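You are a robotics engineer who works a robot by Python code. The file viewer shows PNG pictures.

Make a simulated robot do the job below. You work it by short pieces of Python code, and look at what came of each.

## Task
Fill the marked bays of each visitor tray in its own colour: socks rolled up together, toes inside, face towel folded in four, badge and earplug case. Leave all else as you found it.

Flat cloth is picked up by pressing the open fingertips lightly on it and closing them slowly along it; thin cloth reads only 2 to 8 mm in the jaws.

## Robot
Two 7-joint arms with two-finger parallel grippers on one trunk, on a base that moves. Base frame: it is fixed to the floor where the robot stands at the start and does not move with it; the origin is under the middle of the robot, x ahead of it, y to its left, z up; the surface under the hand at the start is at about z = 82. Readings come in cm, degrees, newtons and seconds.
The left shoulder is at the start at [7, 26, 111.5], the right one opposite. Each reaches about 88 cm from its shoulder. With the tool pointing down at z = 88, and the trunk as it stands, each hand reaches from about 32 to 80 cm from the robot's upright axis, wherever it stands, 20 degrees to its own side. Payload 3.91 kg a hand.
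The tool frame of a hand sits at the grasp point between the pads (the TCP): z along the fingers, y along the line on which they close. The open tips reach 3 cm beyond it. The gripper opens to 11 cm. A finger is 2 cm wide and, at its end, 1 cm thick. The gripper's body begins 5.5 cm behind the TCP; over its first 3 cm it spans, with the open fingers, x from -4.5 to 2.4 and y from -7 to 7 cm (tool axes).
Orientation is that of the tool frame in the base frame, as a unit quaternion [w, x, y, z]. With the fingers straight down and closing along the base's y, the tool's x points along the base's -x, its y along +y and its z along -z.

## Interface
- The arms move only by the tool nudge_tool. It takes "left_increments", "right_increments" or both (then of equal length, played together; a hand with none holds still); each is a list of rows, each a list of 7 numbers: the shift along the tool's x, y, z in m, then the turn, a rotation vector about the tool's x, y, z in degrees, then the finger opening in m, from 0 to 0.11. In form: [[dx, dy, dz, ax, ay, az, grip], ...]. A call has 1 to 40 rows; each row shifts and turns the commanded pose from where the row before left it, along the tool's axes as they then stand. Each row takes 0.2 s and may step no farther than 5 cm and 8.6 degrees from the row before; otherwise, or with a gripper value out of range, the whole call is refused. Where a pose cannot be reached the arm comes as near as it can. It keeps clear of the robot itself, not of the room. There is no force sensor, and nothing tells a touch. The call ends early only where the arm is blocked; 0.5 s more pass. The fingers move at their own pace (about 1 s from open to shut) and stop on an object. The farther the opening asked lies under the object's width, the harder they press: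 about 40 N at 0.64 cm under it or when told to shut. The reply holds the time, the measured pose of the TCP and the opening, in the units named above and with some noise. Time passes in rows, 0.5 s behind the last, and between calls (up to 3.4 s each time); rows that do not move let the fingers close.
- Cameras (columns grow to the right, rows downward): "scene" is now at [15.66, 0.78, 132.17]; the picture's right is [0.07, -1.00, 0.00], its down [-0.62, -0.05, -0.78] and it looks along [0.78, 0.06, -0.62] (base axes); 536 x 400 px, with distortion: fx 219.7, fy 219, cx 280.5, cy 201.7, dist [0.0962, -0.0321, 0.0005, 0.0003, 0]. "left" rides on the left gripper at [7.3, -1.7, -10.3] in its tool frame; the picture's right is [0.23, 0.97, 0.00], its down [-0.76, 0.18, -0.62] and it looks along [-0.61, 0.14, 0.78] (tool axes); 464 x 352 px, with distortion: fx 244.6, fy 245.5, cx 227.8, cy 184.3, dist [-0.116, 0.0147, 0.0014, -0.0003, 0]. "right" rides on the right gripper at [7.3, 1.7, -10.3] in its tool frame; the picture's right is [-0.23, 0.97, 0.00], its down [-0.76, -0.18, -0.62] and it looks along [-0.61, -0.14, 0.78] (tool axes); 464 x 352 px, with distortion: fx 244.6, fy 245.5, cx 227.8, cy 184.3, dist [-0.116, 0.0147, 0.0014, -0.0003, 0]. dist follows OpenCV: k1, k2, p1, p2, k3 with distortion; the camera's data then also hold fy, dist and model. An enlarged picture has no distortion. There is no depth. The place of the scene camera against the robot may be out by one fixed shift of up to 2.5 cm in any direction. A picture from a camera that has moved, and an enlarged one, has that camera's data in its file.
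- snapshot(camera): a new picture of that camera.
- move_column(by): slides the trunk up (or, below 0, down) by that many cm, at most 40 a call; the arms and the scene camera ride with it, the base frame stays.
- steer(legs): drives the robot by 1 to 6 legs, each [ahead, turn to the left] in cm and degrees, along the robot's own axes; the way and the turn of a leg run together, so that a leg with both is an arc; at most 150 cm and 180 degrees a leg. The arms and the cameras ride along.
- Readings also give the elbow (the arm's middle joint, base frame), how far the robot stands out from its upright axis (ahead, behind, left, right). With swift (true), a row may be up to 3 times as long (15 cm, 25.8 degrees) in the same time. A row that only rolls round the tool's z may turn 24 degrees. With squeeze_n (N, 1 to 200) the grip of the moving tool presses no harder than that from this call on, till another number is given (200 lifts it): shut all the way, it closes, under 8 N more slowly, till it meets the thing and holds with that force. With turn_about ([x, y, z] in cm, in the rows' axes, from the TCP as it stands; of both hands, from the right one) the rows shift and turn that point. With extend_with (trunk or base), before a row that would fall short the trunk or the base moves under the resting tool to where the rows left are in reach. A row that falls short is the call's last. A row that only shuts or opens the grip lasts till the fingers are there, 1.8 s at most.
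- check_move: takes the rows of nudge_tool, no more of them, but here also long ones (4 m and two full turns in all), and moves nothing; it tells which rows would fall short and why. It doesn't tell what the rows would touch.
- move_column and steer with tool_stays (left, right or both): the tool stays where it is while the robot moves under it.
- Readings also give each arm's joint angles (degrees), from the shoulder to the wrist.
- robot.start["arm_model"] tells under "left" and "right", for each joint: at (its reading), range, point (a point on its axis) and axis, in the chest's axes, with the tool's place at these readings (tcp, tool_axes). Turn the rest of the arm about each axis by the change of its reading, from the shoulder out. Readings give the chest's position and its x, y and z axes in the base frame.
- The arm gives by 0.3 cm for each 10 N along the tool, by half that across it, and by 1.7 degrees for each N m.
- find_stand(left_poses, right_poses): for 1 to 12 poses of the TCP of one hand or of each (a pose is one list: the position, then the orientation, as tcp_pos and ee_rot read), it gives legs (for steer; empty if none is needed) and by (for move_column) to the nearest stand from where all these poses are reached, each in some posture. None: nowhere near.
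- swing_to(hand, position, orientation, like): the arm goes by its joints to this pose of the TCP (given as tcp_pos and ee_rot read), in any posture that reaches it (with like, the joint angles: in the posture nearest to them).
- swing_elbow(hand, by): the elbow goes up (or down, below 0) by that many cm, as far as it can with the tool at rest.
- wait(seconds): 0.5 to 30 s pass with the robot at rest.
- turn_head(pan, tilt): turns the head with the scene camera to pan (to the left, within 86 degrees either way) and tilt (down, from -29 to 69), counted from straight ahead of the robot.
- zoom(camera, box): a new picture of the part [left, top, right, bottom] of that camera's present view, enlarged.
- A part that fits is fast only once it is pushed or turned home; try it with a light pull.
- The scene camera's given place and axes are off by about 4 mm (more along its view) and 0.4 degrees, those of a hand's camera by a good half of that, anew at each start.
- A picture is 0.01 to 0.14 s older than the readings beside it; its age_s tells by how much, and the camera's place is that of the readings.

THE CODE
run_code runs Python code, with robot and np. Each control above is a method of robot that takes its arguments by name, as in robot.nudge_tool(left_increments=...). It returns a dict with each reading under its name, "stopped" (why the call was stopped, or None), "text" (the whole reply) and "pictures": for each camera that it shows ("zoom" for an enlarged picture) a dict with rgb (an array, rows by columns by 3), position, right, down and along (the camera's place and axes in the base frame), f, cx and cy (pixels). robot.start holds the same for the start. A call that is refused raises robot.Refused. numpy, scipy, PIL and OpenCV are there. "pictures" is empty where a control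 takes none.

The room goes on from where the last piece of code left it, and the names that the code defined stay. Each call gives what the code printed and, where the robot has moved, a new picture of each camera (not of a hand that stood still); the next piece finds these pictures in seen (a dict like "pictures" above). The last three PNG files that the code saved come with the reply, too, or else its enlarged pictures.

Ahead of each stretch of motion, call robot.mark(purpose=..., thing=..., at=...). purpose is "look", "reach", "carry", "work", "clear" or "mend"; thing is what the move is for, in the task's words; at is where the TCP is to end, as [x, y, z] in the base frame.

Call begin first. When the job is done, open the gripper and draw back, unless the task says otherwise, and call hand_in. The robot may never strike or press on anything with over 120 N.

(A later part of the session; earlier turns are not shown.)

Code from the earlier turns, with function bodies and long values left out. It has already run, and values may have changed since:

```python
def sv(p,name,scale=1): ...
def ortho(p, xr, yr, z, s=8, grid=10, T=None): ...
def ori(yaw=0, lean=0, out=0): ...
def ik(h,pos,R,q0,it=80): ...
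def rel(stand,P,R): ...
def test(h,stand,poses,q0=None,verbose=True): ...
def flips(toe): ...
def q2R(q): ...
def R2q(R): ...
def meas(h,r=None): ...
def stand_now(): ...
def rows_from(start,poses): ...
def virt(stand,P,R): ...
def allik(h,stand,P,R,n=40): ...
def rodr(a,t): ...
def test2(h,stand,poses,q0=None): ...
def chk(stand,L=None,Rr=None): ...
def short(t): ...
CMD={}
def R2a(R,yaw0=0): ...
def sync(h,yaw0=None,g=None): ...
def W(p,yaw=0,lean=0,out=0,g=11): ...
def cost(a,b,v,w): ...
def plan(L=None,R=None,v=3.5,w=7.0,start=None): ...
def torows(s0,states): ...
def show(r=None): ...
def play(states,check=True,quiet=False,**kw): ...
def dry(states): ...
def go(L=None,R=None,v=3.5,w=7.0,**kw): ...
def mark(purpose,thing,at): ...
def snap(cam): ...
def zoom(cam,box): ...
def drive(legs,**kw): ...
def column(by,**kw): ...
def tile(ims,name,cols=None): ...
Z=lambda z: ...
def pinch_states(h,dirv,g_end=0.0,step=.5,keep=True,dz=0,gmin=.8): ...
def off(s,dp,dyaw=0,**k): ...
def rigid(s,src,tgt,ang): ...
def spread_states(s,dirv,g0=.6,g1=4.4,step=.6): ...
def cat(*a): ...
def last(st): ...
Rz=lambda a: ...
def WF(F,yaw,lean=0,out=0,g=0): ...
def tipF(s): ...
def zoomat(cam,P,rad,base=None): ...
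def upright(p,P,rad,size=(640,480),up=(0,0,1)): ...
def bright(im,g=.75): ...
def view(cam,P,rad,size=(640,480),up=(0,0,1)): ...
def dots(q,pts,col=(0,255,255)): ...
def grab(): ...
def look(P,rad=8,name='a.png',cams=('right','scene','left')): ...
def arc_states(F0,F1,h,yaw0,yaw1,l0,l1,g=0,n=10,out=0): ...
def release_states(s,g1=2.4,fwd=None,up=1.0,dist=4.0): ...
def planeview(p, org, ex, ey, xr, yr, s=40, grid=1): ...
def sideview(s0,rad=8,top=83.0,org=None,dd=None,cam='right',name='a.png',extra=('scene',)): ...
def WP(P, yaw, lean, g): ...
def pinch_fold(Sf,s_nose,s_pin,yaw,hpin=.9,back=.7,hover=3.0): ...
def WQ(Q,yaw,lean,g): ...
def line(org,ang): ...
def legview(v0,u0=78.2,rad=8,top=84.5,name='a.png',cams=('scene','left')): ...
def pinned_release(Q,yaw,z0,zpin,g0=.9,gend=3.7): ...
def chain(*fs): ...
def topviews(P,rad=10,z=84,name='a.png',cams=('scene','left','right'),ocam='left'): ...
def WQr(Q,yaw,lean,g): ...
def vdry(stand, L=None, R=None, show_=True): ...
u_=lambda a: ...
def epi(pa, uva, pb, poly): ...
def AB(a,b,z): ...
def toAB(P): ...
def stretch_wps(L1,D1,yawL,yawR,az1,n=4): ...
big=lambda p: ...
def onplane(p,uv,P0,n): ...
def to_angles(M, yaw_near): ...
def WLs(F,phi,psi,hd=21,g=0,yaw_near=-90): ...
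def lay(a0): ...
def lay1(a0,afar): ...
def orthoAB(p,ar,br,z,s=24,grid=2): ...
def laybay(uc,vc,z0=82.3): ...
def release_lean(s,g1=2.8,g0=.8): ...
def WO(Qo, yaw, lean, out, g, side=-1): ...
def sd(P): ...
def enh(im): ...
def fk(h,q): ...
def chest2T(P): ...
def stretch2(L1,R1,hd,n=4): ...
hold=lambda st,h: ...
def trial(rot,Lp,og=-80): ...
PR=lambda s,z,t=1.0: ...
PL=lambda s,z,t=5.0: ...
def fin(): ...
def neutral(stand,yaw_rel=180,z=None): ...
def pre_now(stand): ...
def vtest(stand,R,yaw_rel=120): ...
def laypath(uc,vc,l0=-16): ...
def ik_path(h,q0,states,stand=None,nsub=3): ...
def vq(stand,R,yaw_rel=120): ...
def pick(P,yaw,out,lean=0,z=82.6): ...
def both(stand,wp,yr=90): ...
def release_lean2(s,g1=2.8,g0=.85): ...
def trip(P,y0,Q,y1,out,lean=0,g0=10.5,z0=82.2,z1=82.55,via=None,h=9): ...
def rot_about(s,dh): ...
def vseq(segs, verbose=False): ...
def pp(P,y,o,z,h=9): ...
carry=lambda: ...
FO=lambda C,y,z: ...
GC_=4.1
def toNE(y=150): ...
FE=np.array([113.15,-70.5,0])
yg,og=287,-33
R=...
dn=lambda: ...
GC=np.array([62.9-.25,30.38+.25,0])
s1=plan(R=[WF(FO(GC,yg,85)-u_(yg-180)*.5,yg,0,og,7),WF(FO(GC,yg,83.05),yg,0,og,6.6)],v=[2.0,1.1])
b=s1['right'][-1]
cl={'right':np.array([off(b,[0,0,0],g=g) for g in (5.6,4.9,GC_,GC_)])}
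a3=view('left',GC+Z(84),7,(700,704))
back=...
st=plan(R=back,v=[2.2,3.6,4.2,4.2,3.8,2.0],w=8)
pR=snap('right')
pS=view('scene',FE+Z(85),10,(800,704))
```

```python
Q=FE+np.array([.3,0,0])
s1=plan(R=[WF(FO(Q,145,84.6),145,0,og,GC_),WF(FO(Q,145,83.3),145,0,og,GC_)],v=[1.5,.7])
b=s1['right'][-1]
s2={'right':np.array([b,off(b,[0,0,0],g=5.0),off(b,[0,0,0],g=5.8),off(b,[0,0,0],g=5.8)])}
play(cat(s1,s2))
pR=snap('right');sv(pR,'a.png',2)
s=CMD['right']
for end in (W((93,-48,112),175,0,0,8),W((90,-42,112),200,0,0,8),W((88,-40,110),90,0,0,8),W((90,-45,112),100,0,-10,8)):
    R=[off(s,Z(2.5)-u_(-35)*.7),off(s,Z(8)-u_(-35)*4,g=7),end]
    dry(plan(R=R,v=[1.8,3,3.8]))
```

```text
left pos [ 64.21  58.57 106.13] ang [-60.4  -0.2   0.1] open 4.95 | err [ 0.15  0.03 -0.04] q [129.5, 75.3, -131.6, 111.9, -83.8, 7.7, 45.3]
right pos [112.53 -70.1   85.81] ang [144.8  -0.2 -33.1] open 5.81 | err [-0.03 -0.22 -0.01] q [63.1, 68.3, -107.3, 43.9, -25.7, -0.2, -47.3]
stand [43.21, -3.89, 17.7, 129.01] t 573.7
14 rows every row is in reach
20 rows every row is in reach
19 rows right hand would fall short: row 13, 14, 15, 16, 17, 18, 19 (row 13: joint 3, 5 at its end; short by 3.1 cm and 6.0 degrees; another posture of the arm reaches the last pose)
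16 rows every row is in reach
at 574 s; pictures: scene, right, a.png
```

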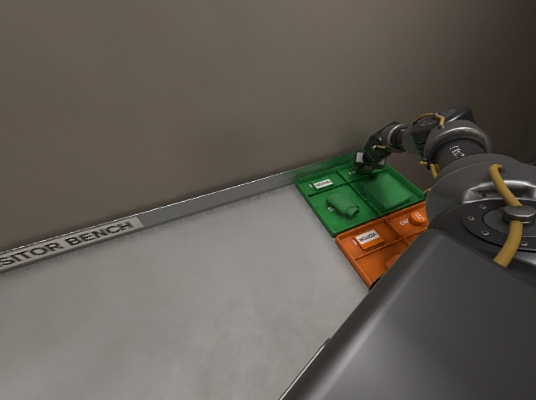

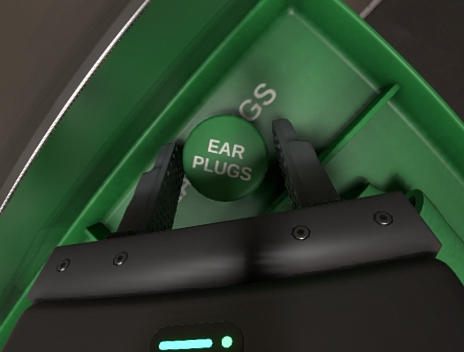

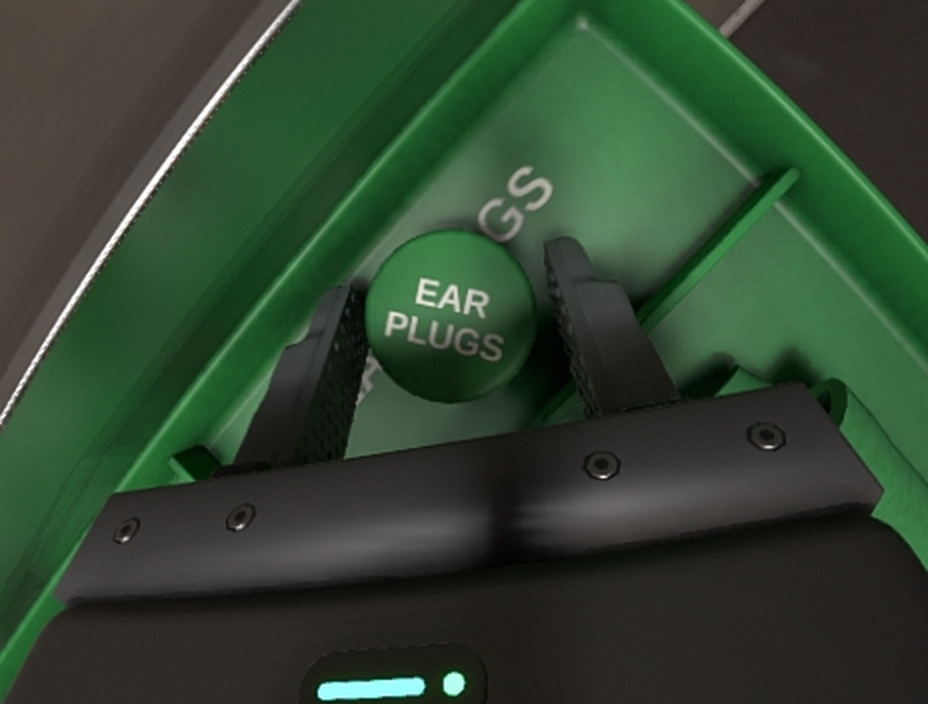

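```python
ok=None
for end in (W((90,-54,115),100,0,-26,8),W((93,-55,114),102,0,-24,8),W((95,-55,112),105,0,-22,8),W((90,-45,112),100,0,-10,8)):
    R=[off(s,Z(2.5)-u_(-35)*.7),off(s,Z(8)-u_(-35)*4,g=7),end]
    st=plan(R=R,v=[1.8,3,3.8]);t=robot.check_move(right_increments=torows(CMD['right'],st['right']))['text'];print(short(t)[:120])
    if 'every row' in t: ok=st;break
mark('clear','green earplug case',end[:3])
play(ok)
pR=snap('right');pS=view('scene',np.array([92,-60,84.]),30,(1000,800))
tile([bright(ortho(pR,(54,122),(-86,-34),84,s=14,grid=0)),pS['rgb']],'a.png',2)
```

```text
every row is in reach
left pos [ 64.17  58.61 106.12] ang [-60.4  -0.2   0.1] open 4.95 | err [ 0.11  0.07 -0.05] q [127.3, 75.7, -129.0, 111.8, -84.5, 7.3, 45.1]
right pos [ 90.02 -54.16 114.9 ] ang [100.   -0.3 -26.3] open 7.98 | err [ 0.02 -0.16 -0.1 ] q [-4.8, 128.3, -15.0, 127.0, -70.0, 0.5, 45.0]
stand [43.21, -3.85, 17.7, 129.25] t 580.2
at 580 s; pictures: scene, right, a.png
```

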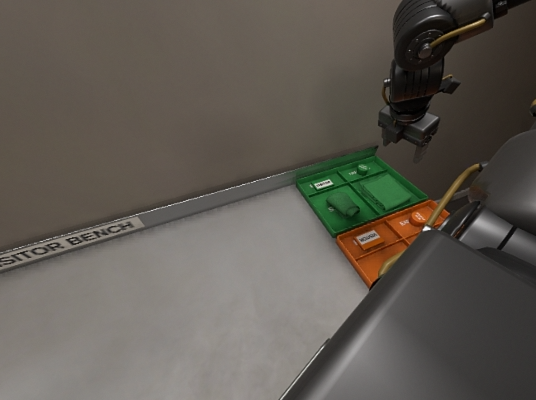

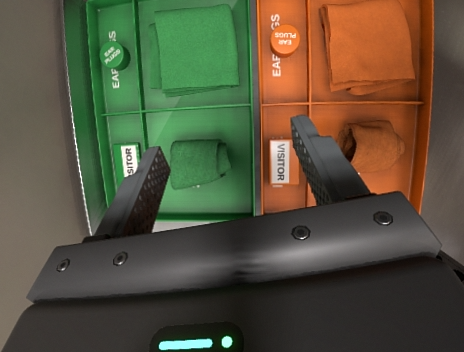

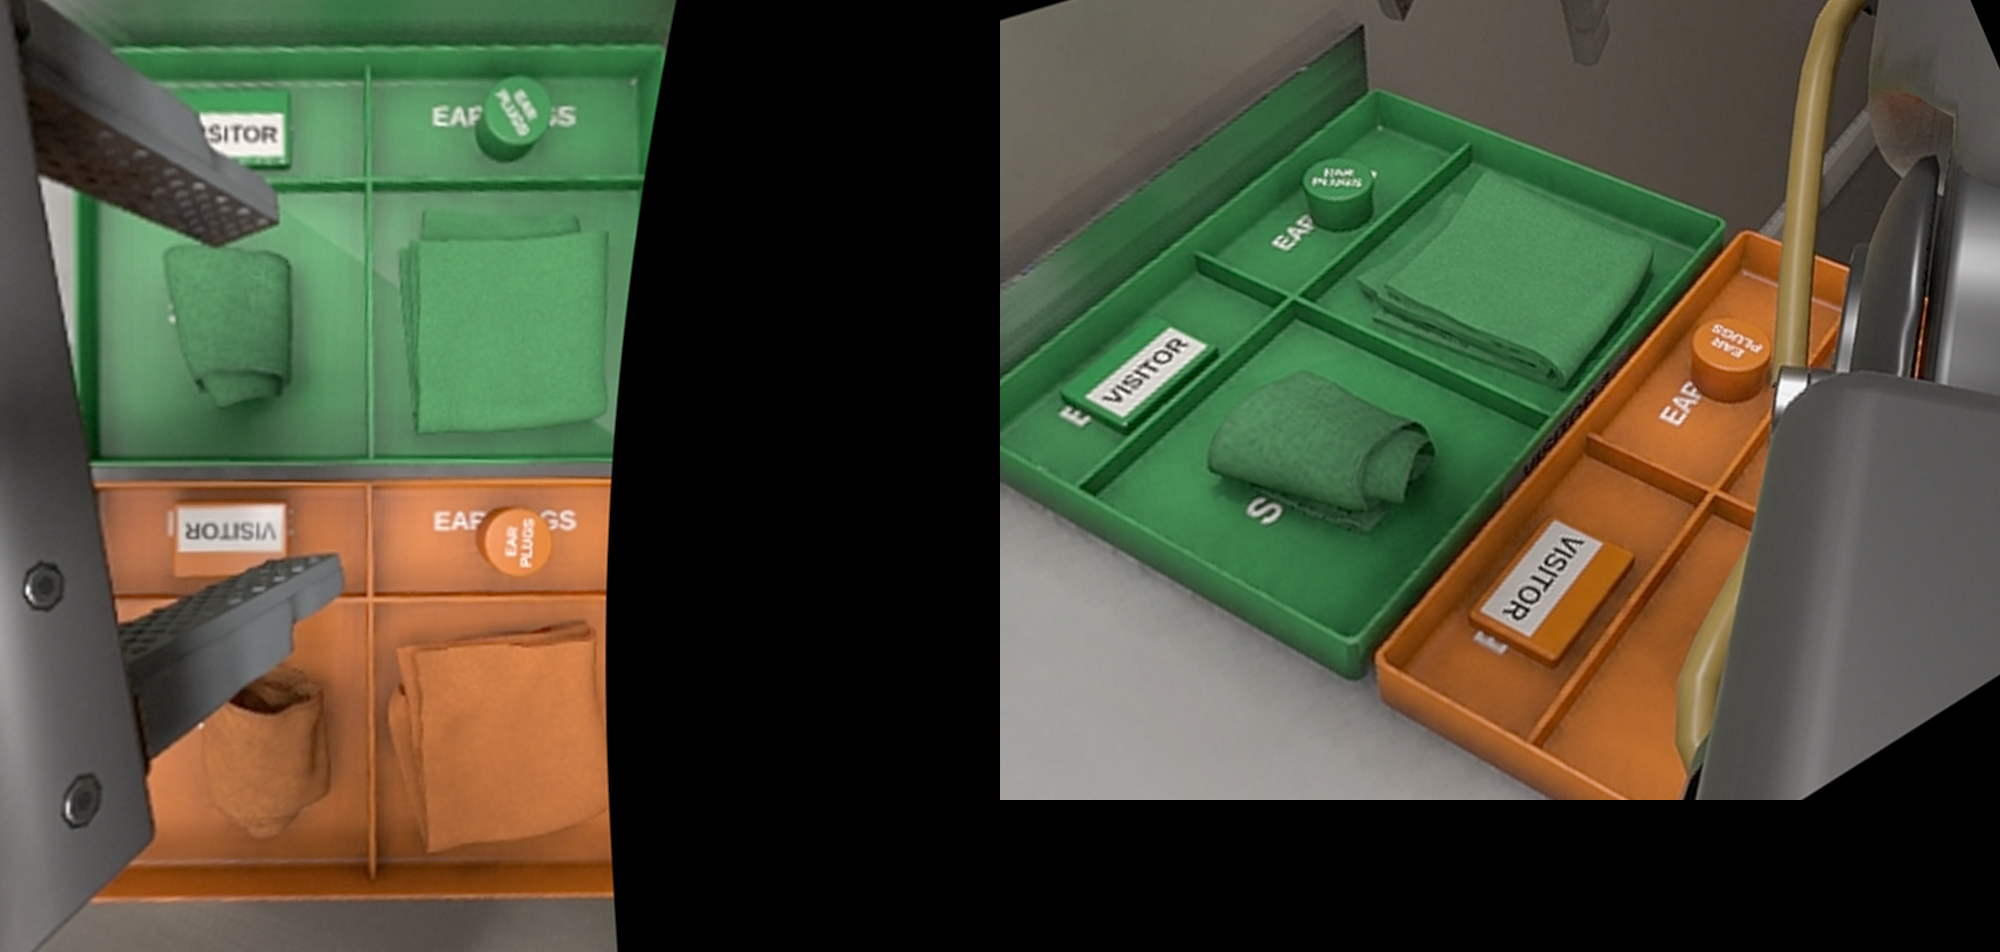

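```python
z1=view('right',np.array([73,-69,83.5]),10,(950,750),up=(-1,0,0));z2=view('right',np.array([68,-52,85]),9,(950,750),up=(-1,0,0))
z3=view('right',np.array([99,-70,83.5]),11,(950,750),up=(-1,0,0));z4=view('right',np.array([98,-50,85]),9,(950,750),up=(-1,0,0))
tile([z['rgb'] for z in (z1,z2,z3,z4)],'a.png',2)
z5=view('left',np.array([72,-66,84]),14,(950,750));sv(z5,'b.png')
```

```text
at 580 s; pictures: a.png, b.png
```

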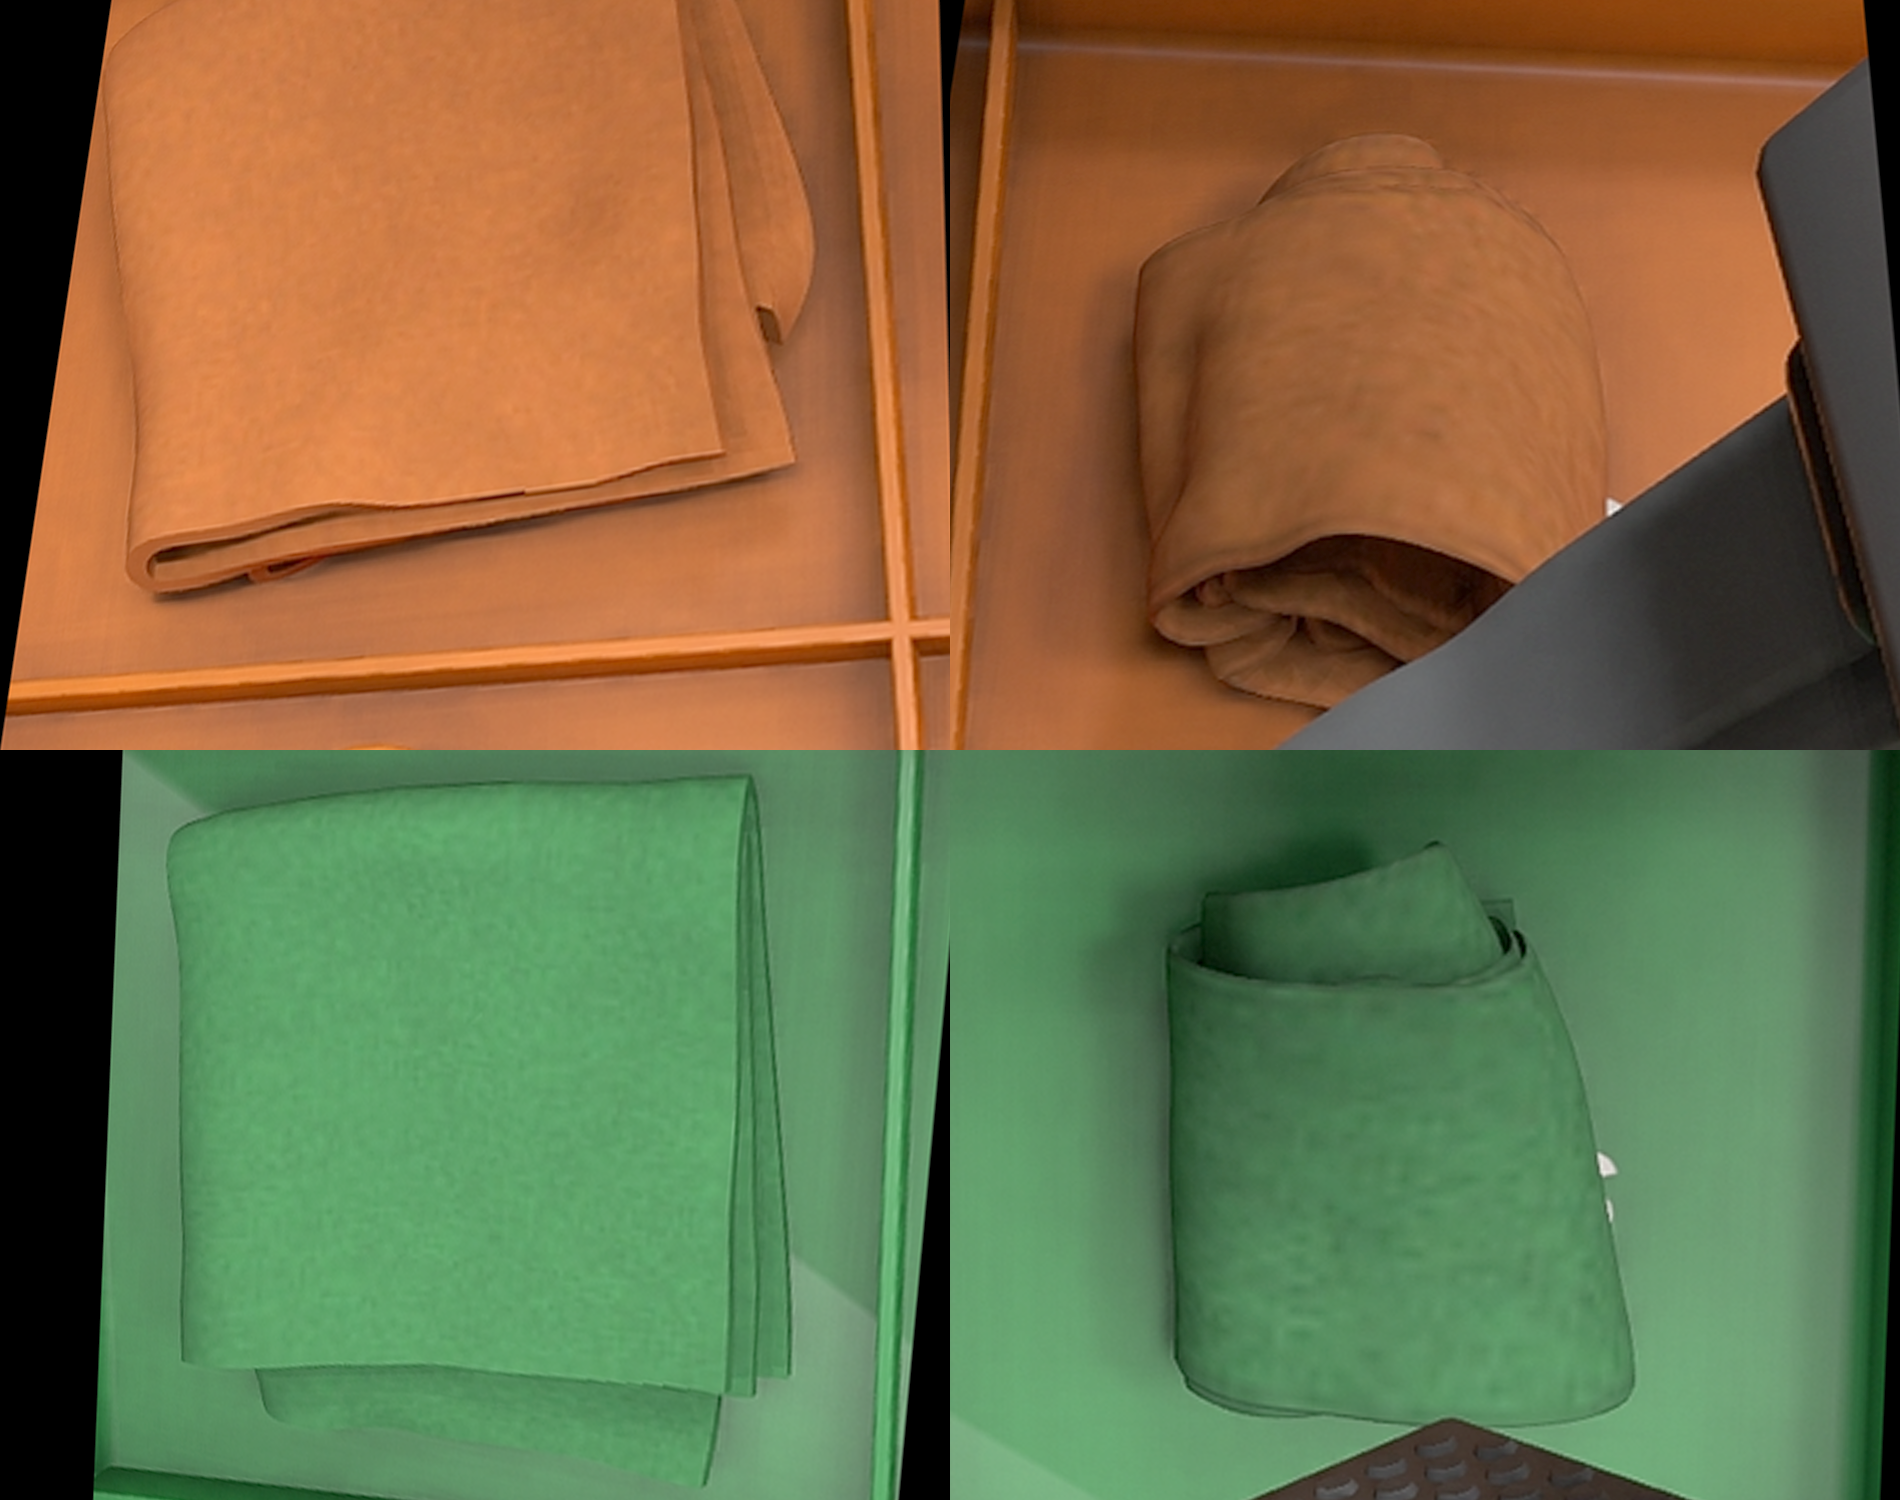

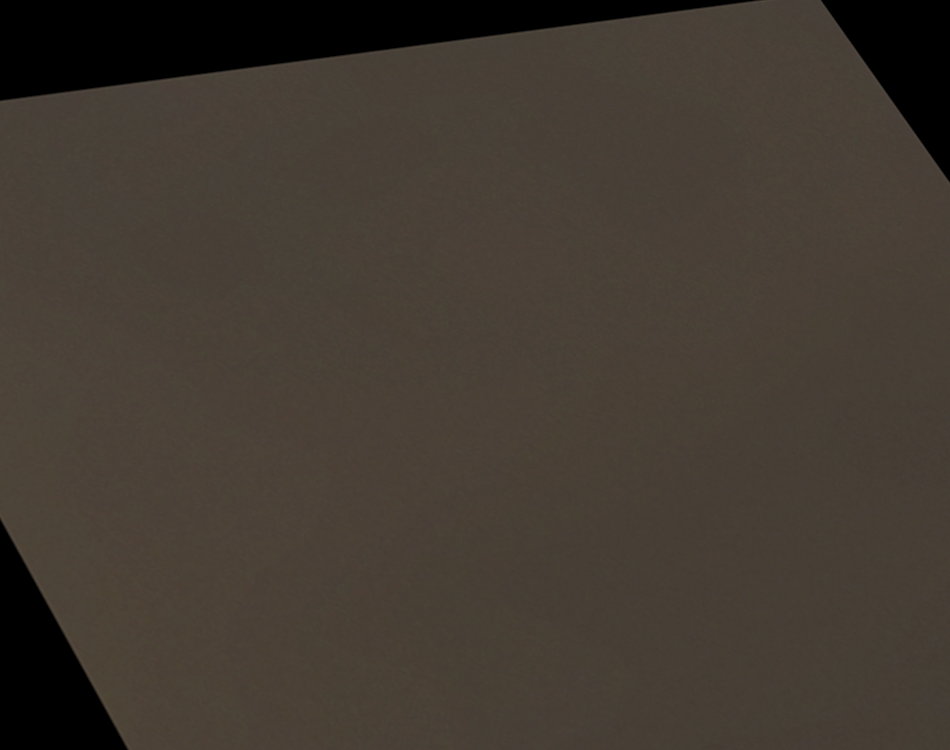

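Request:
hand_in()

```text
Handed in.
```

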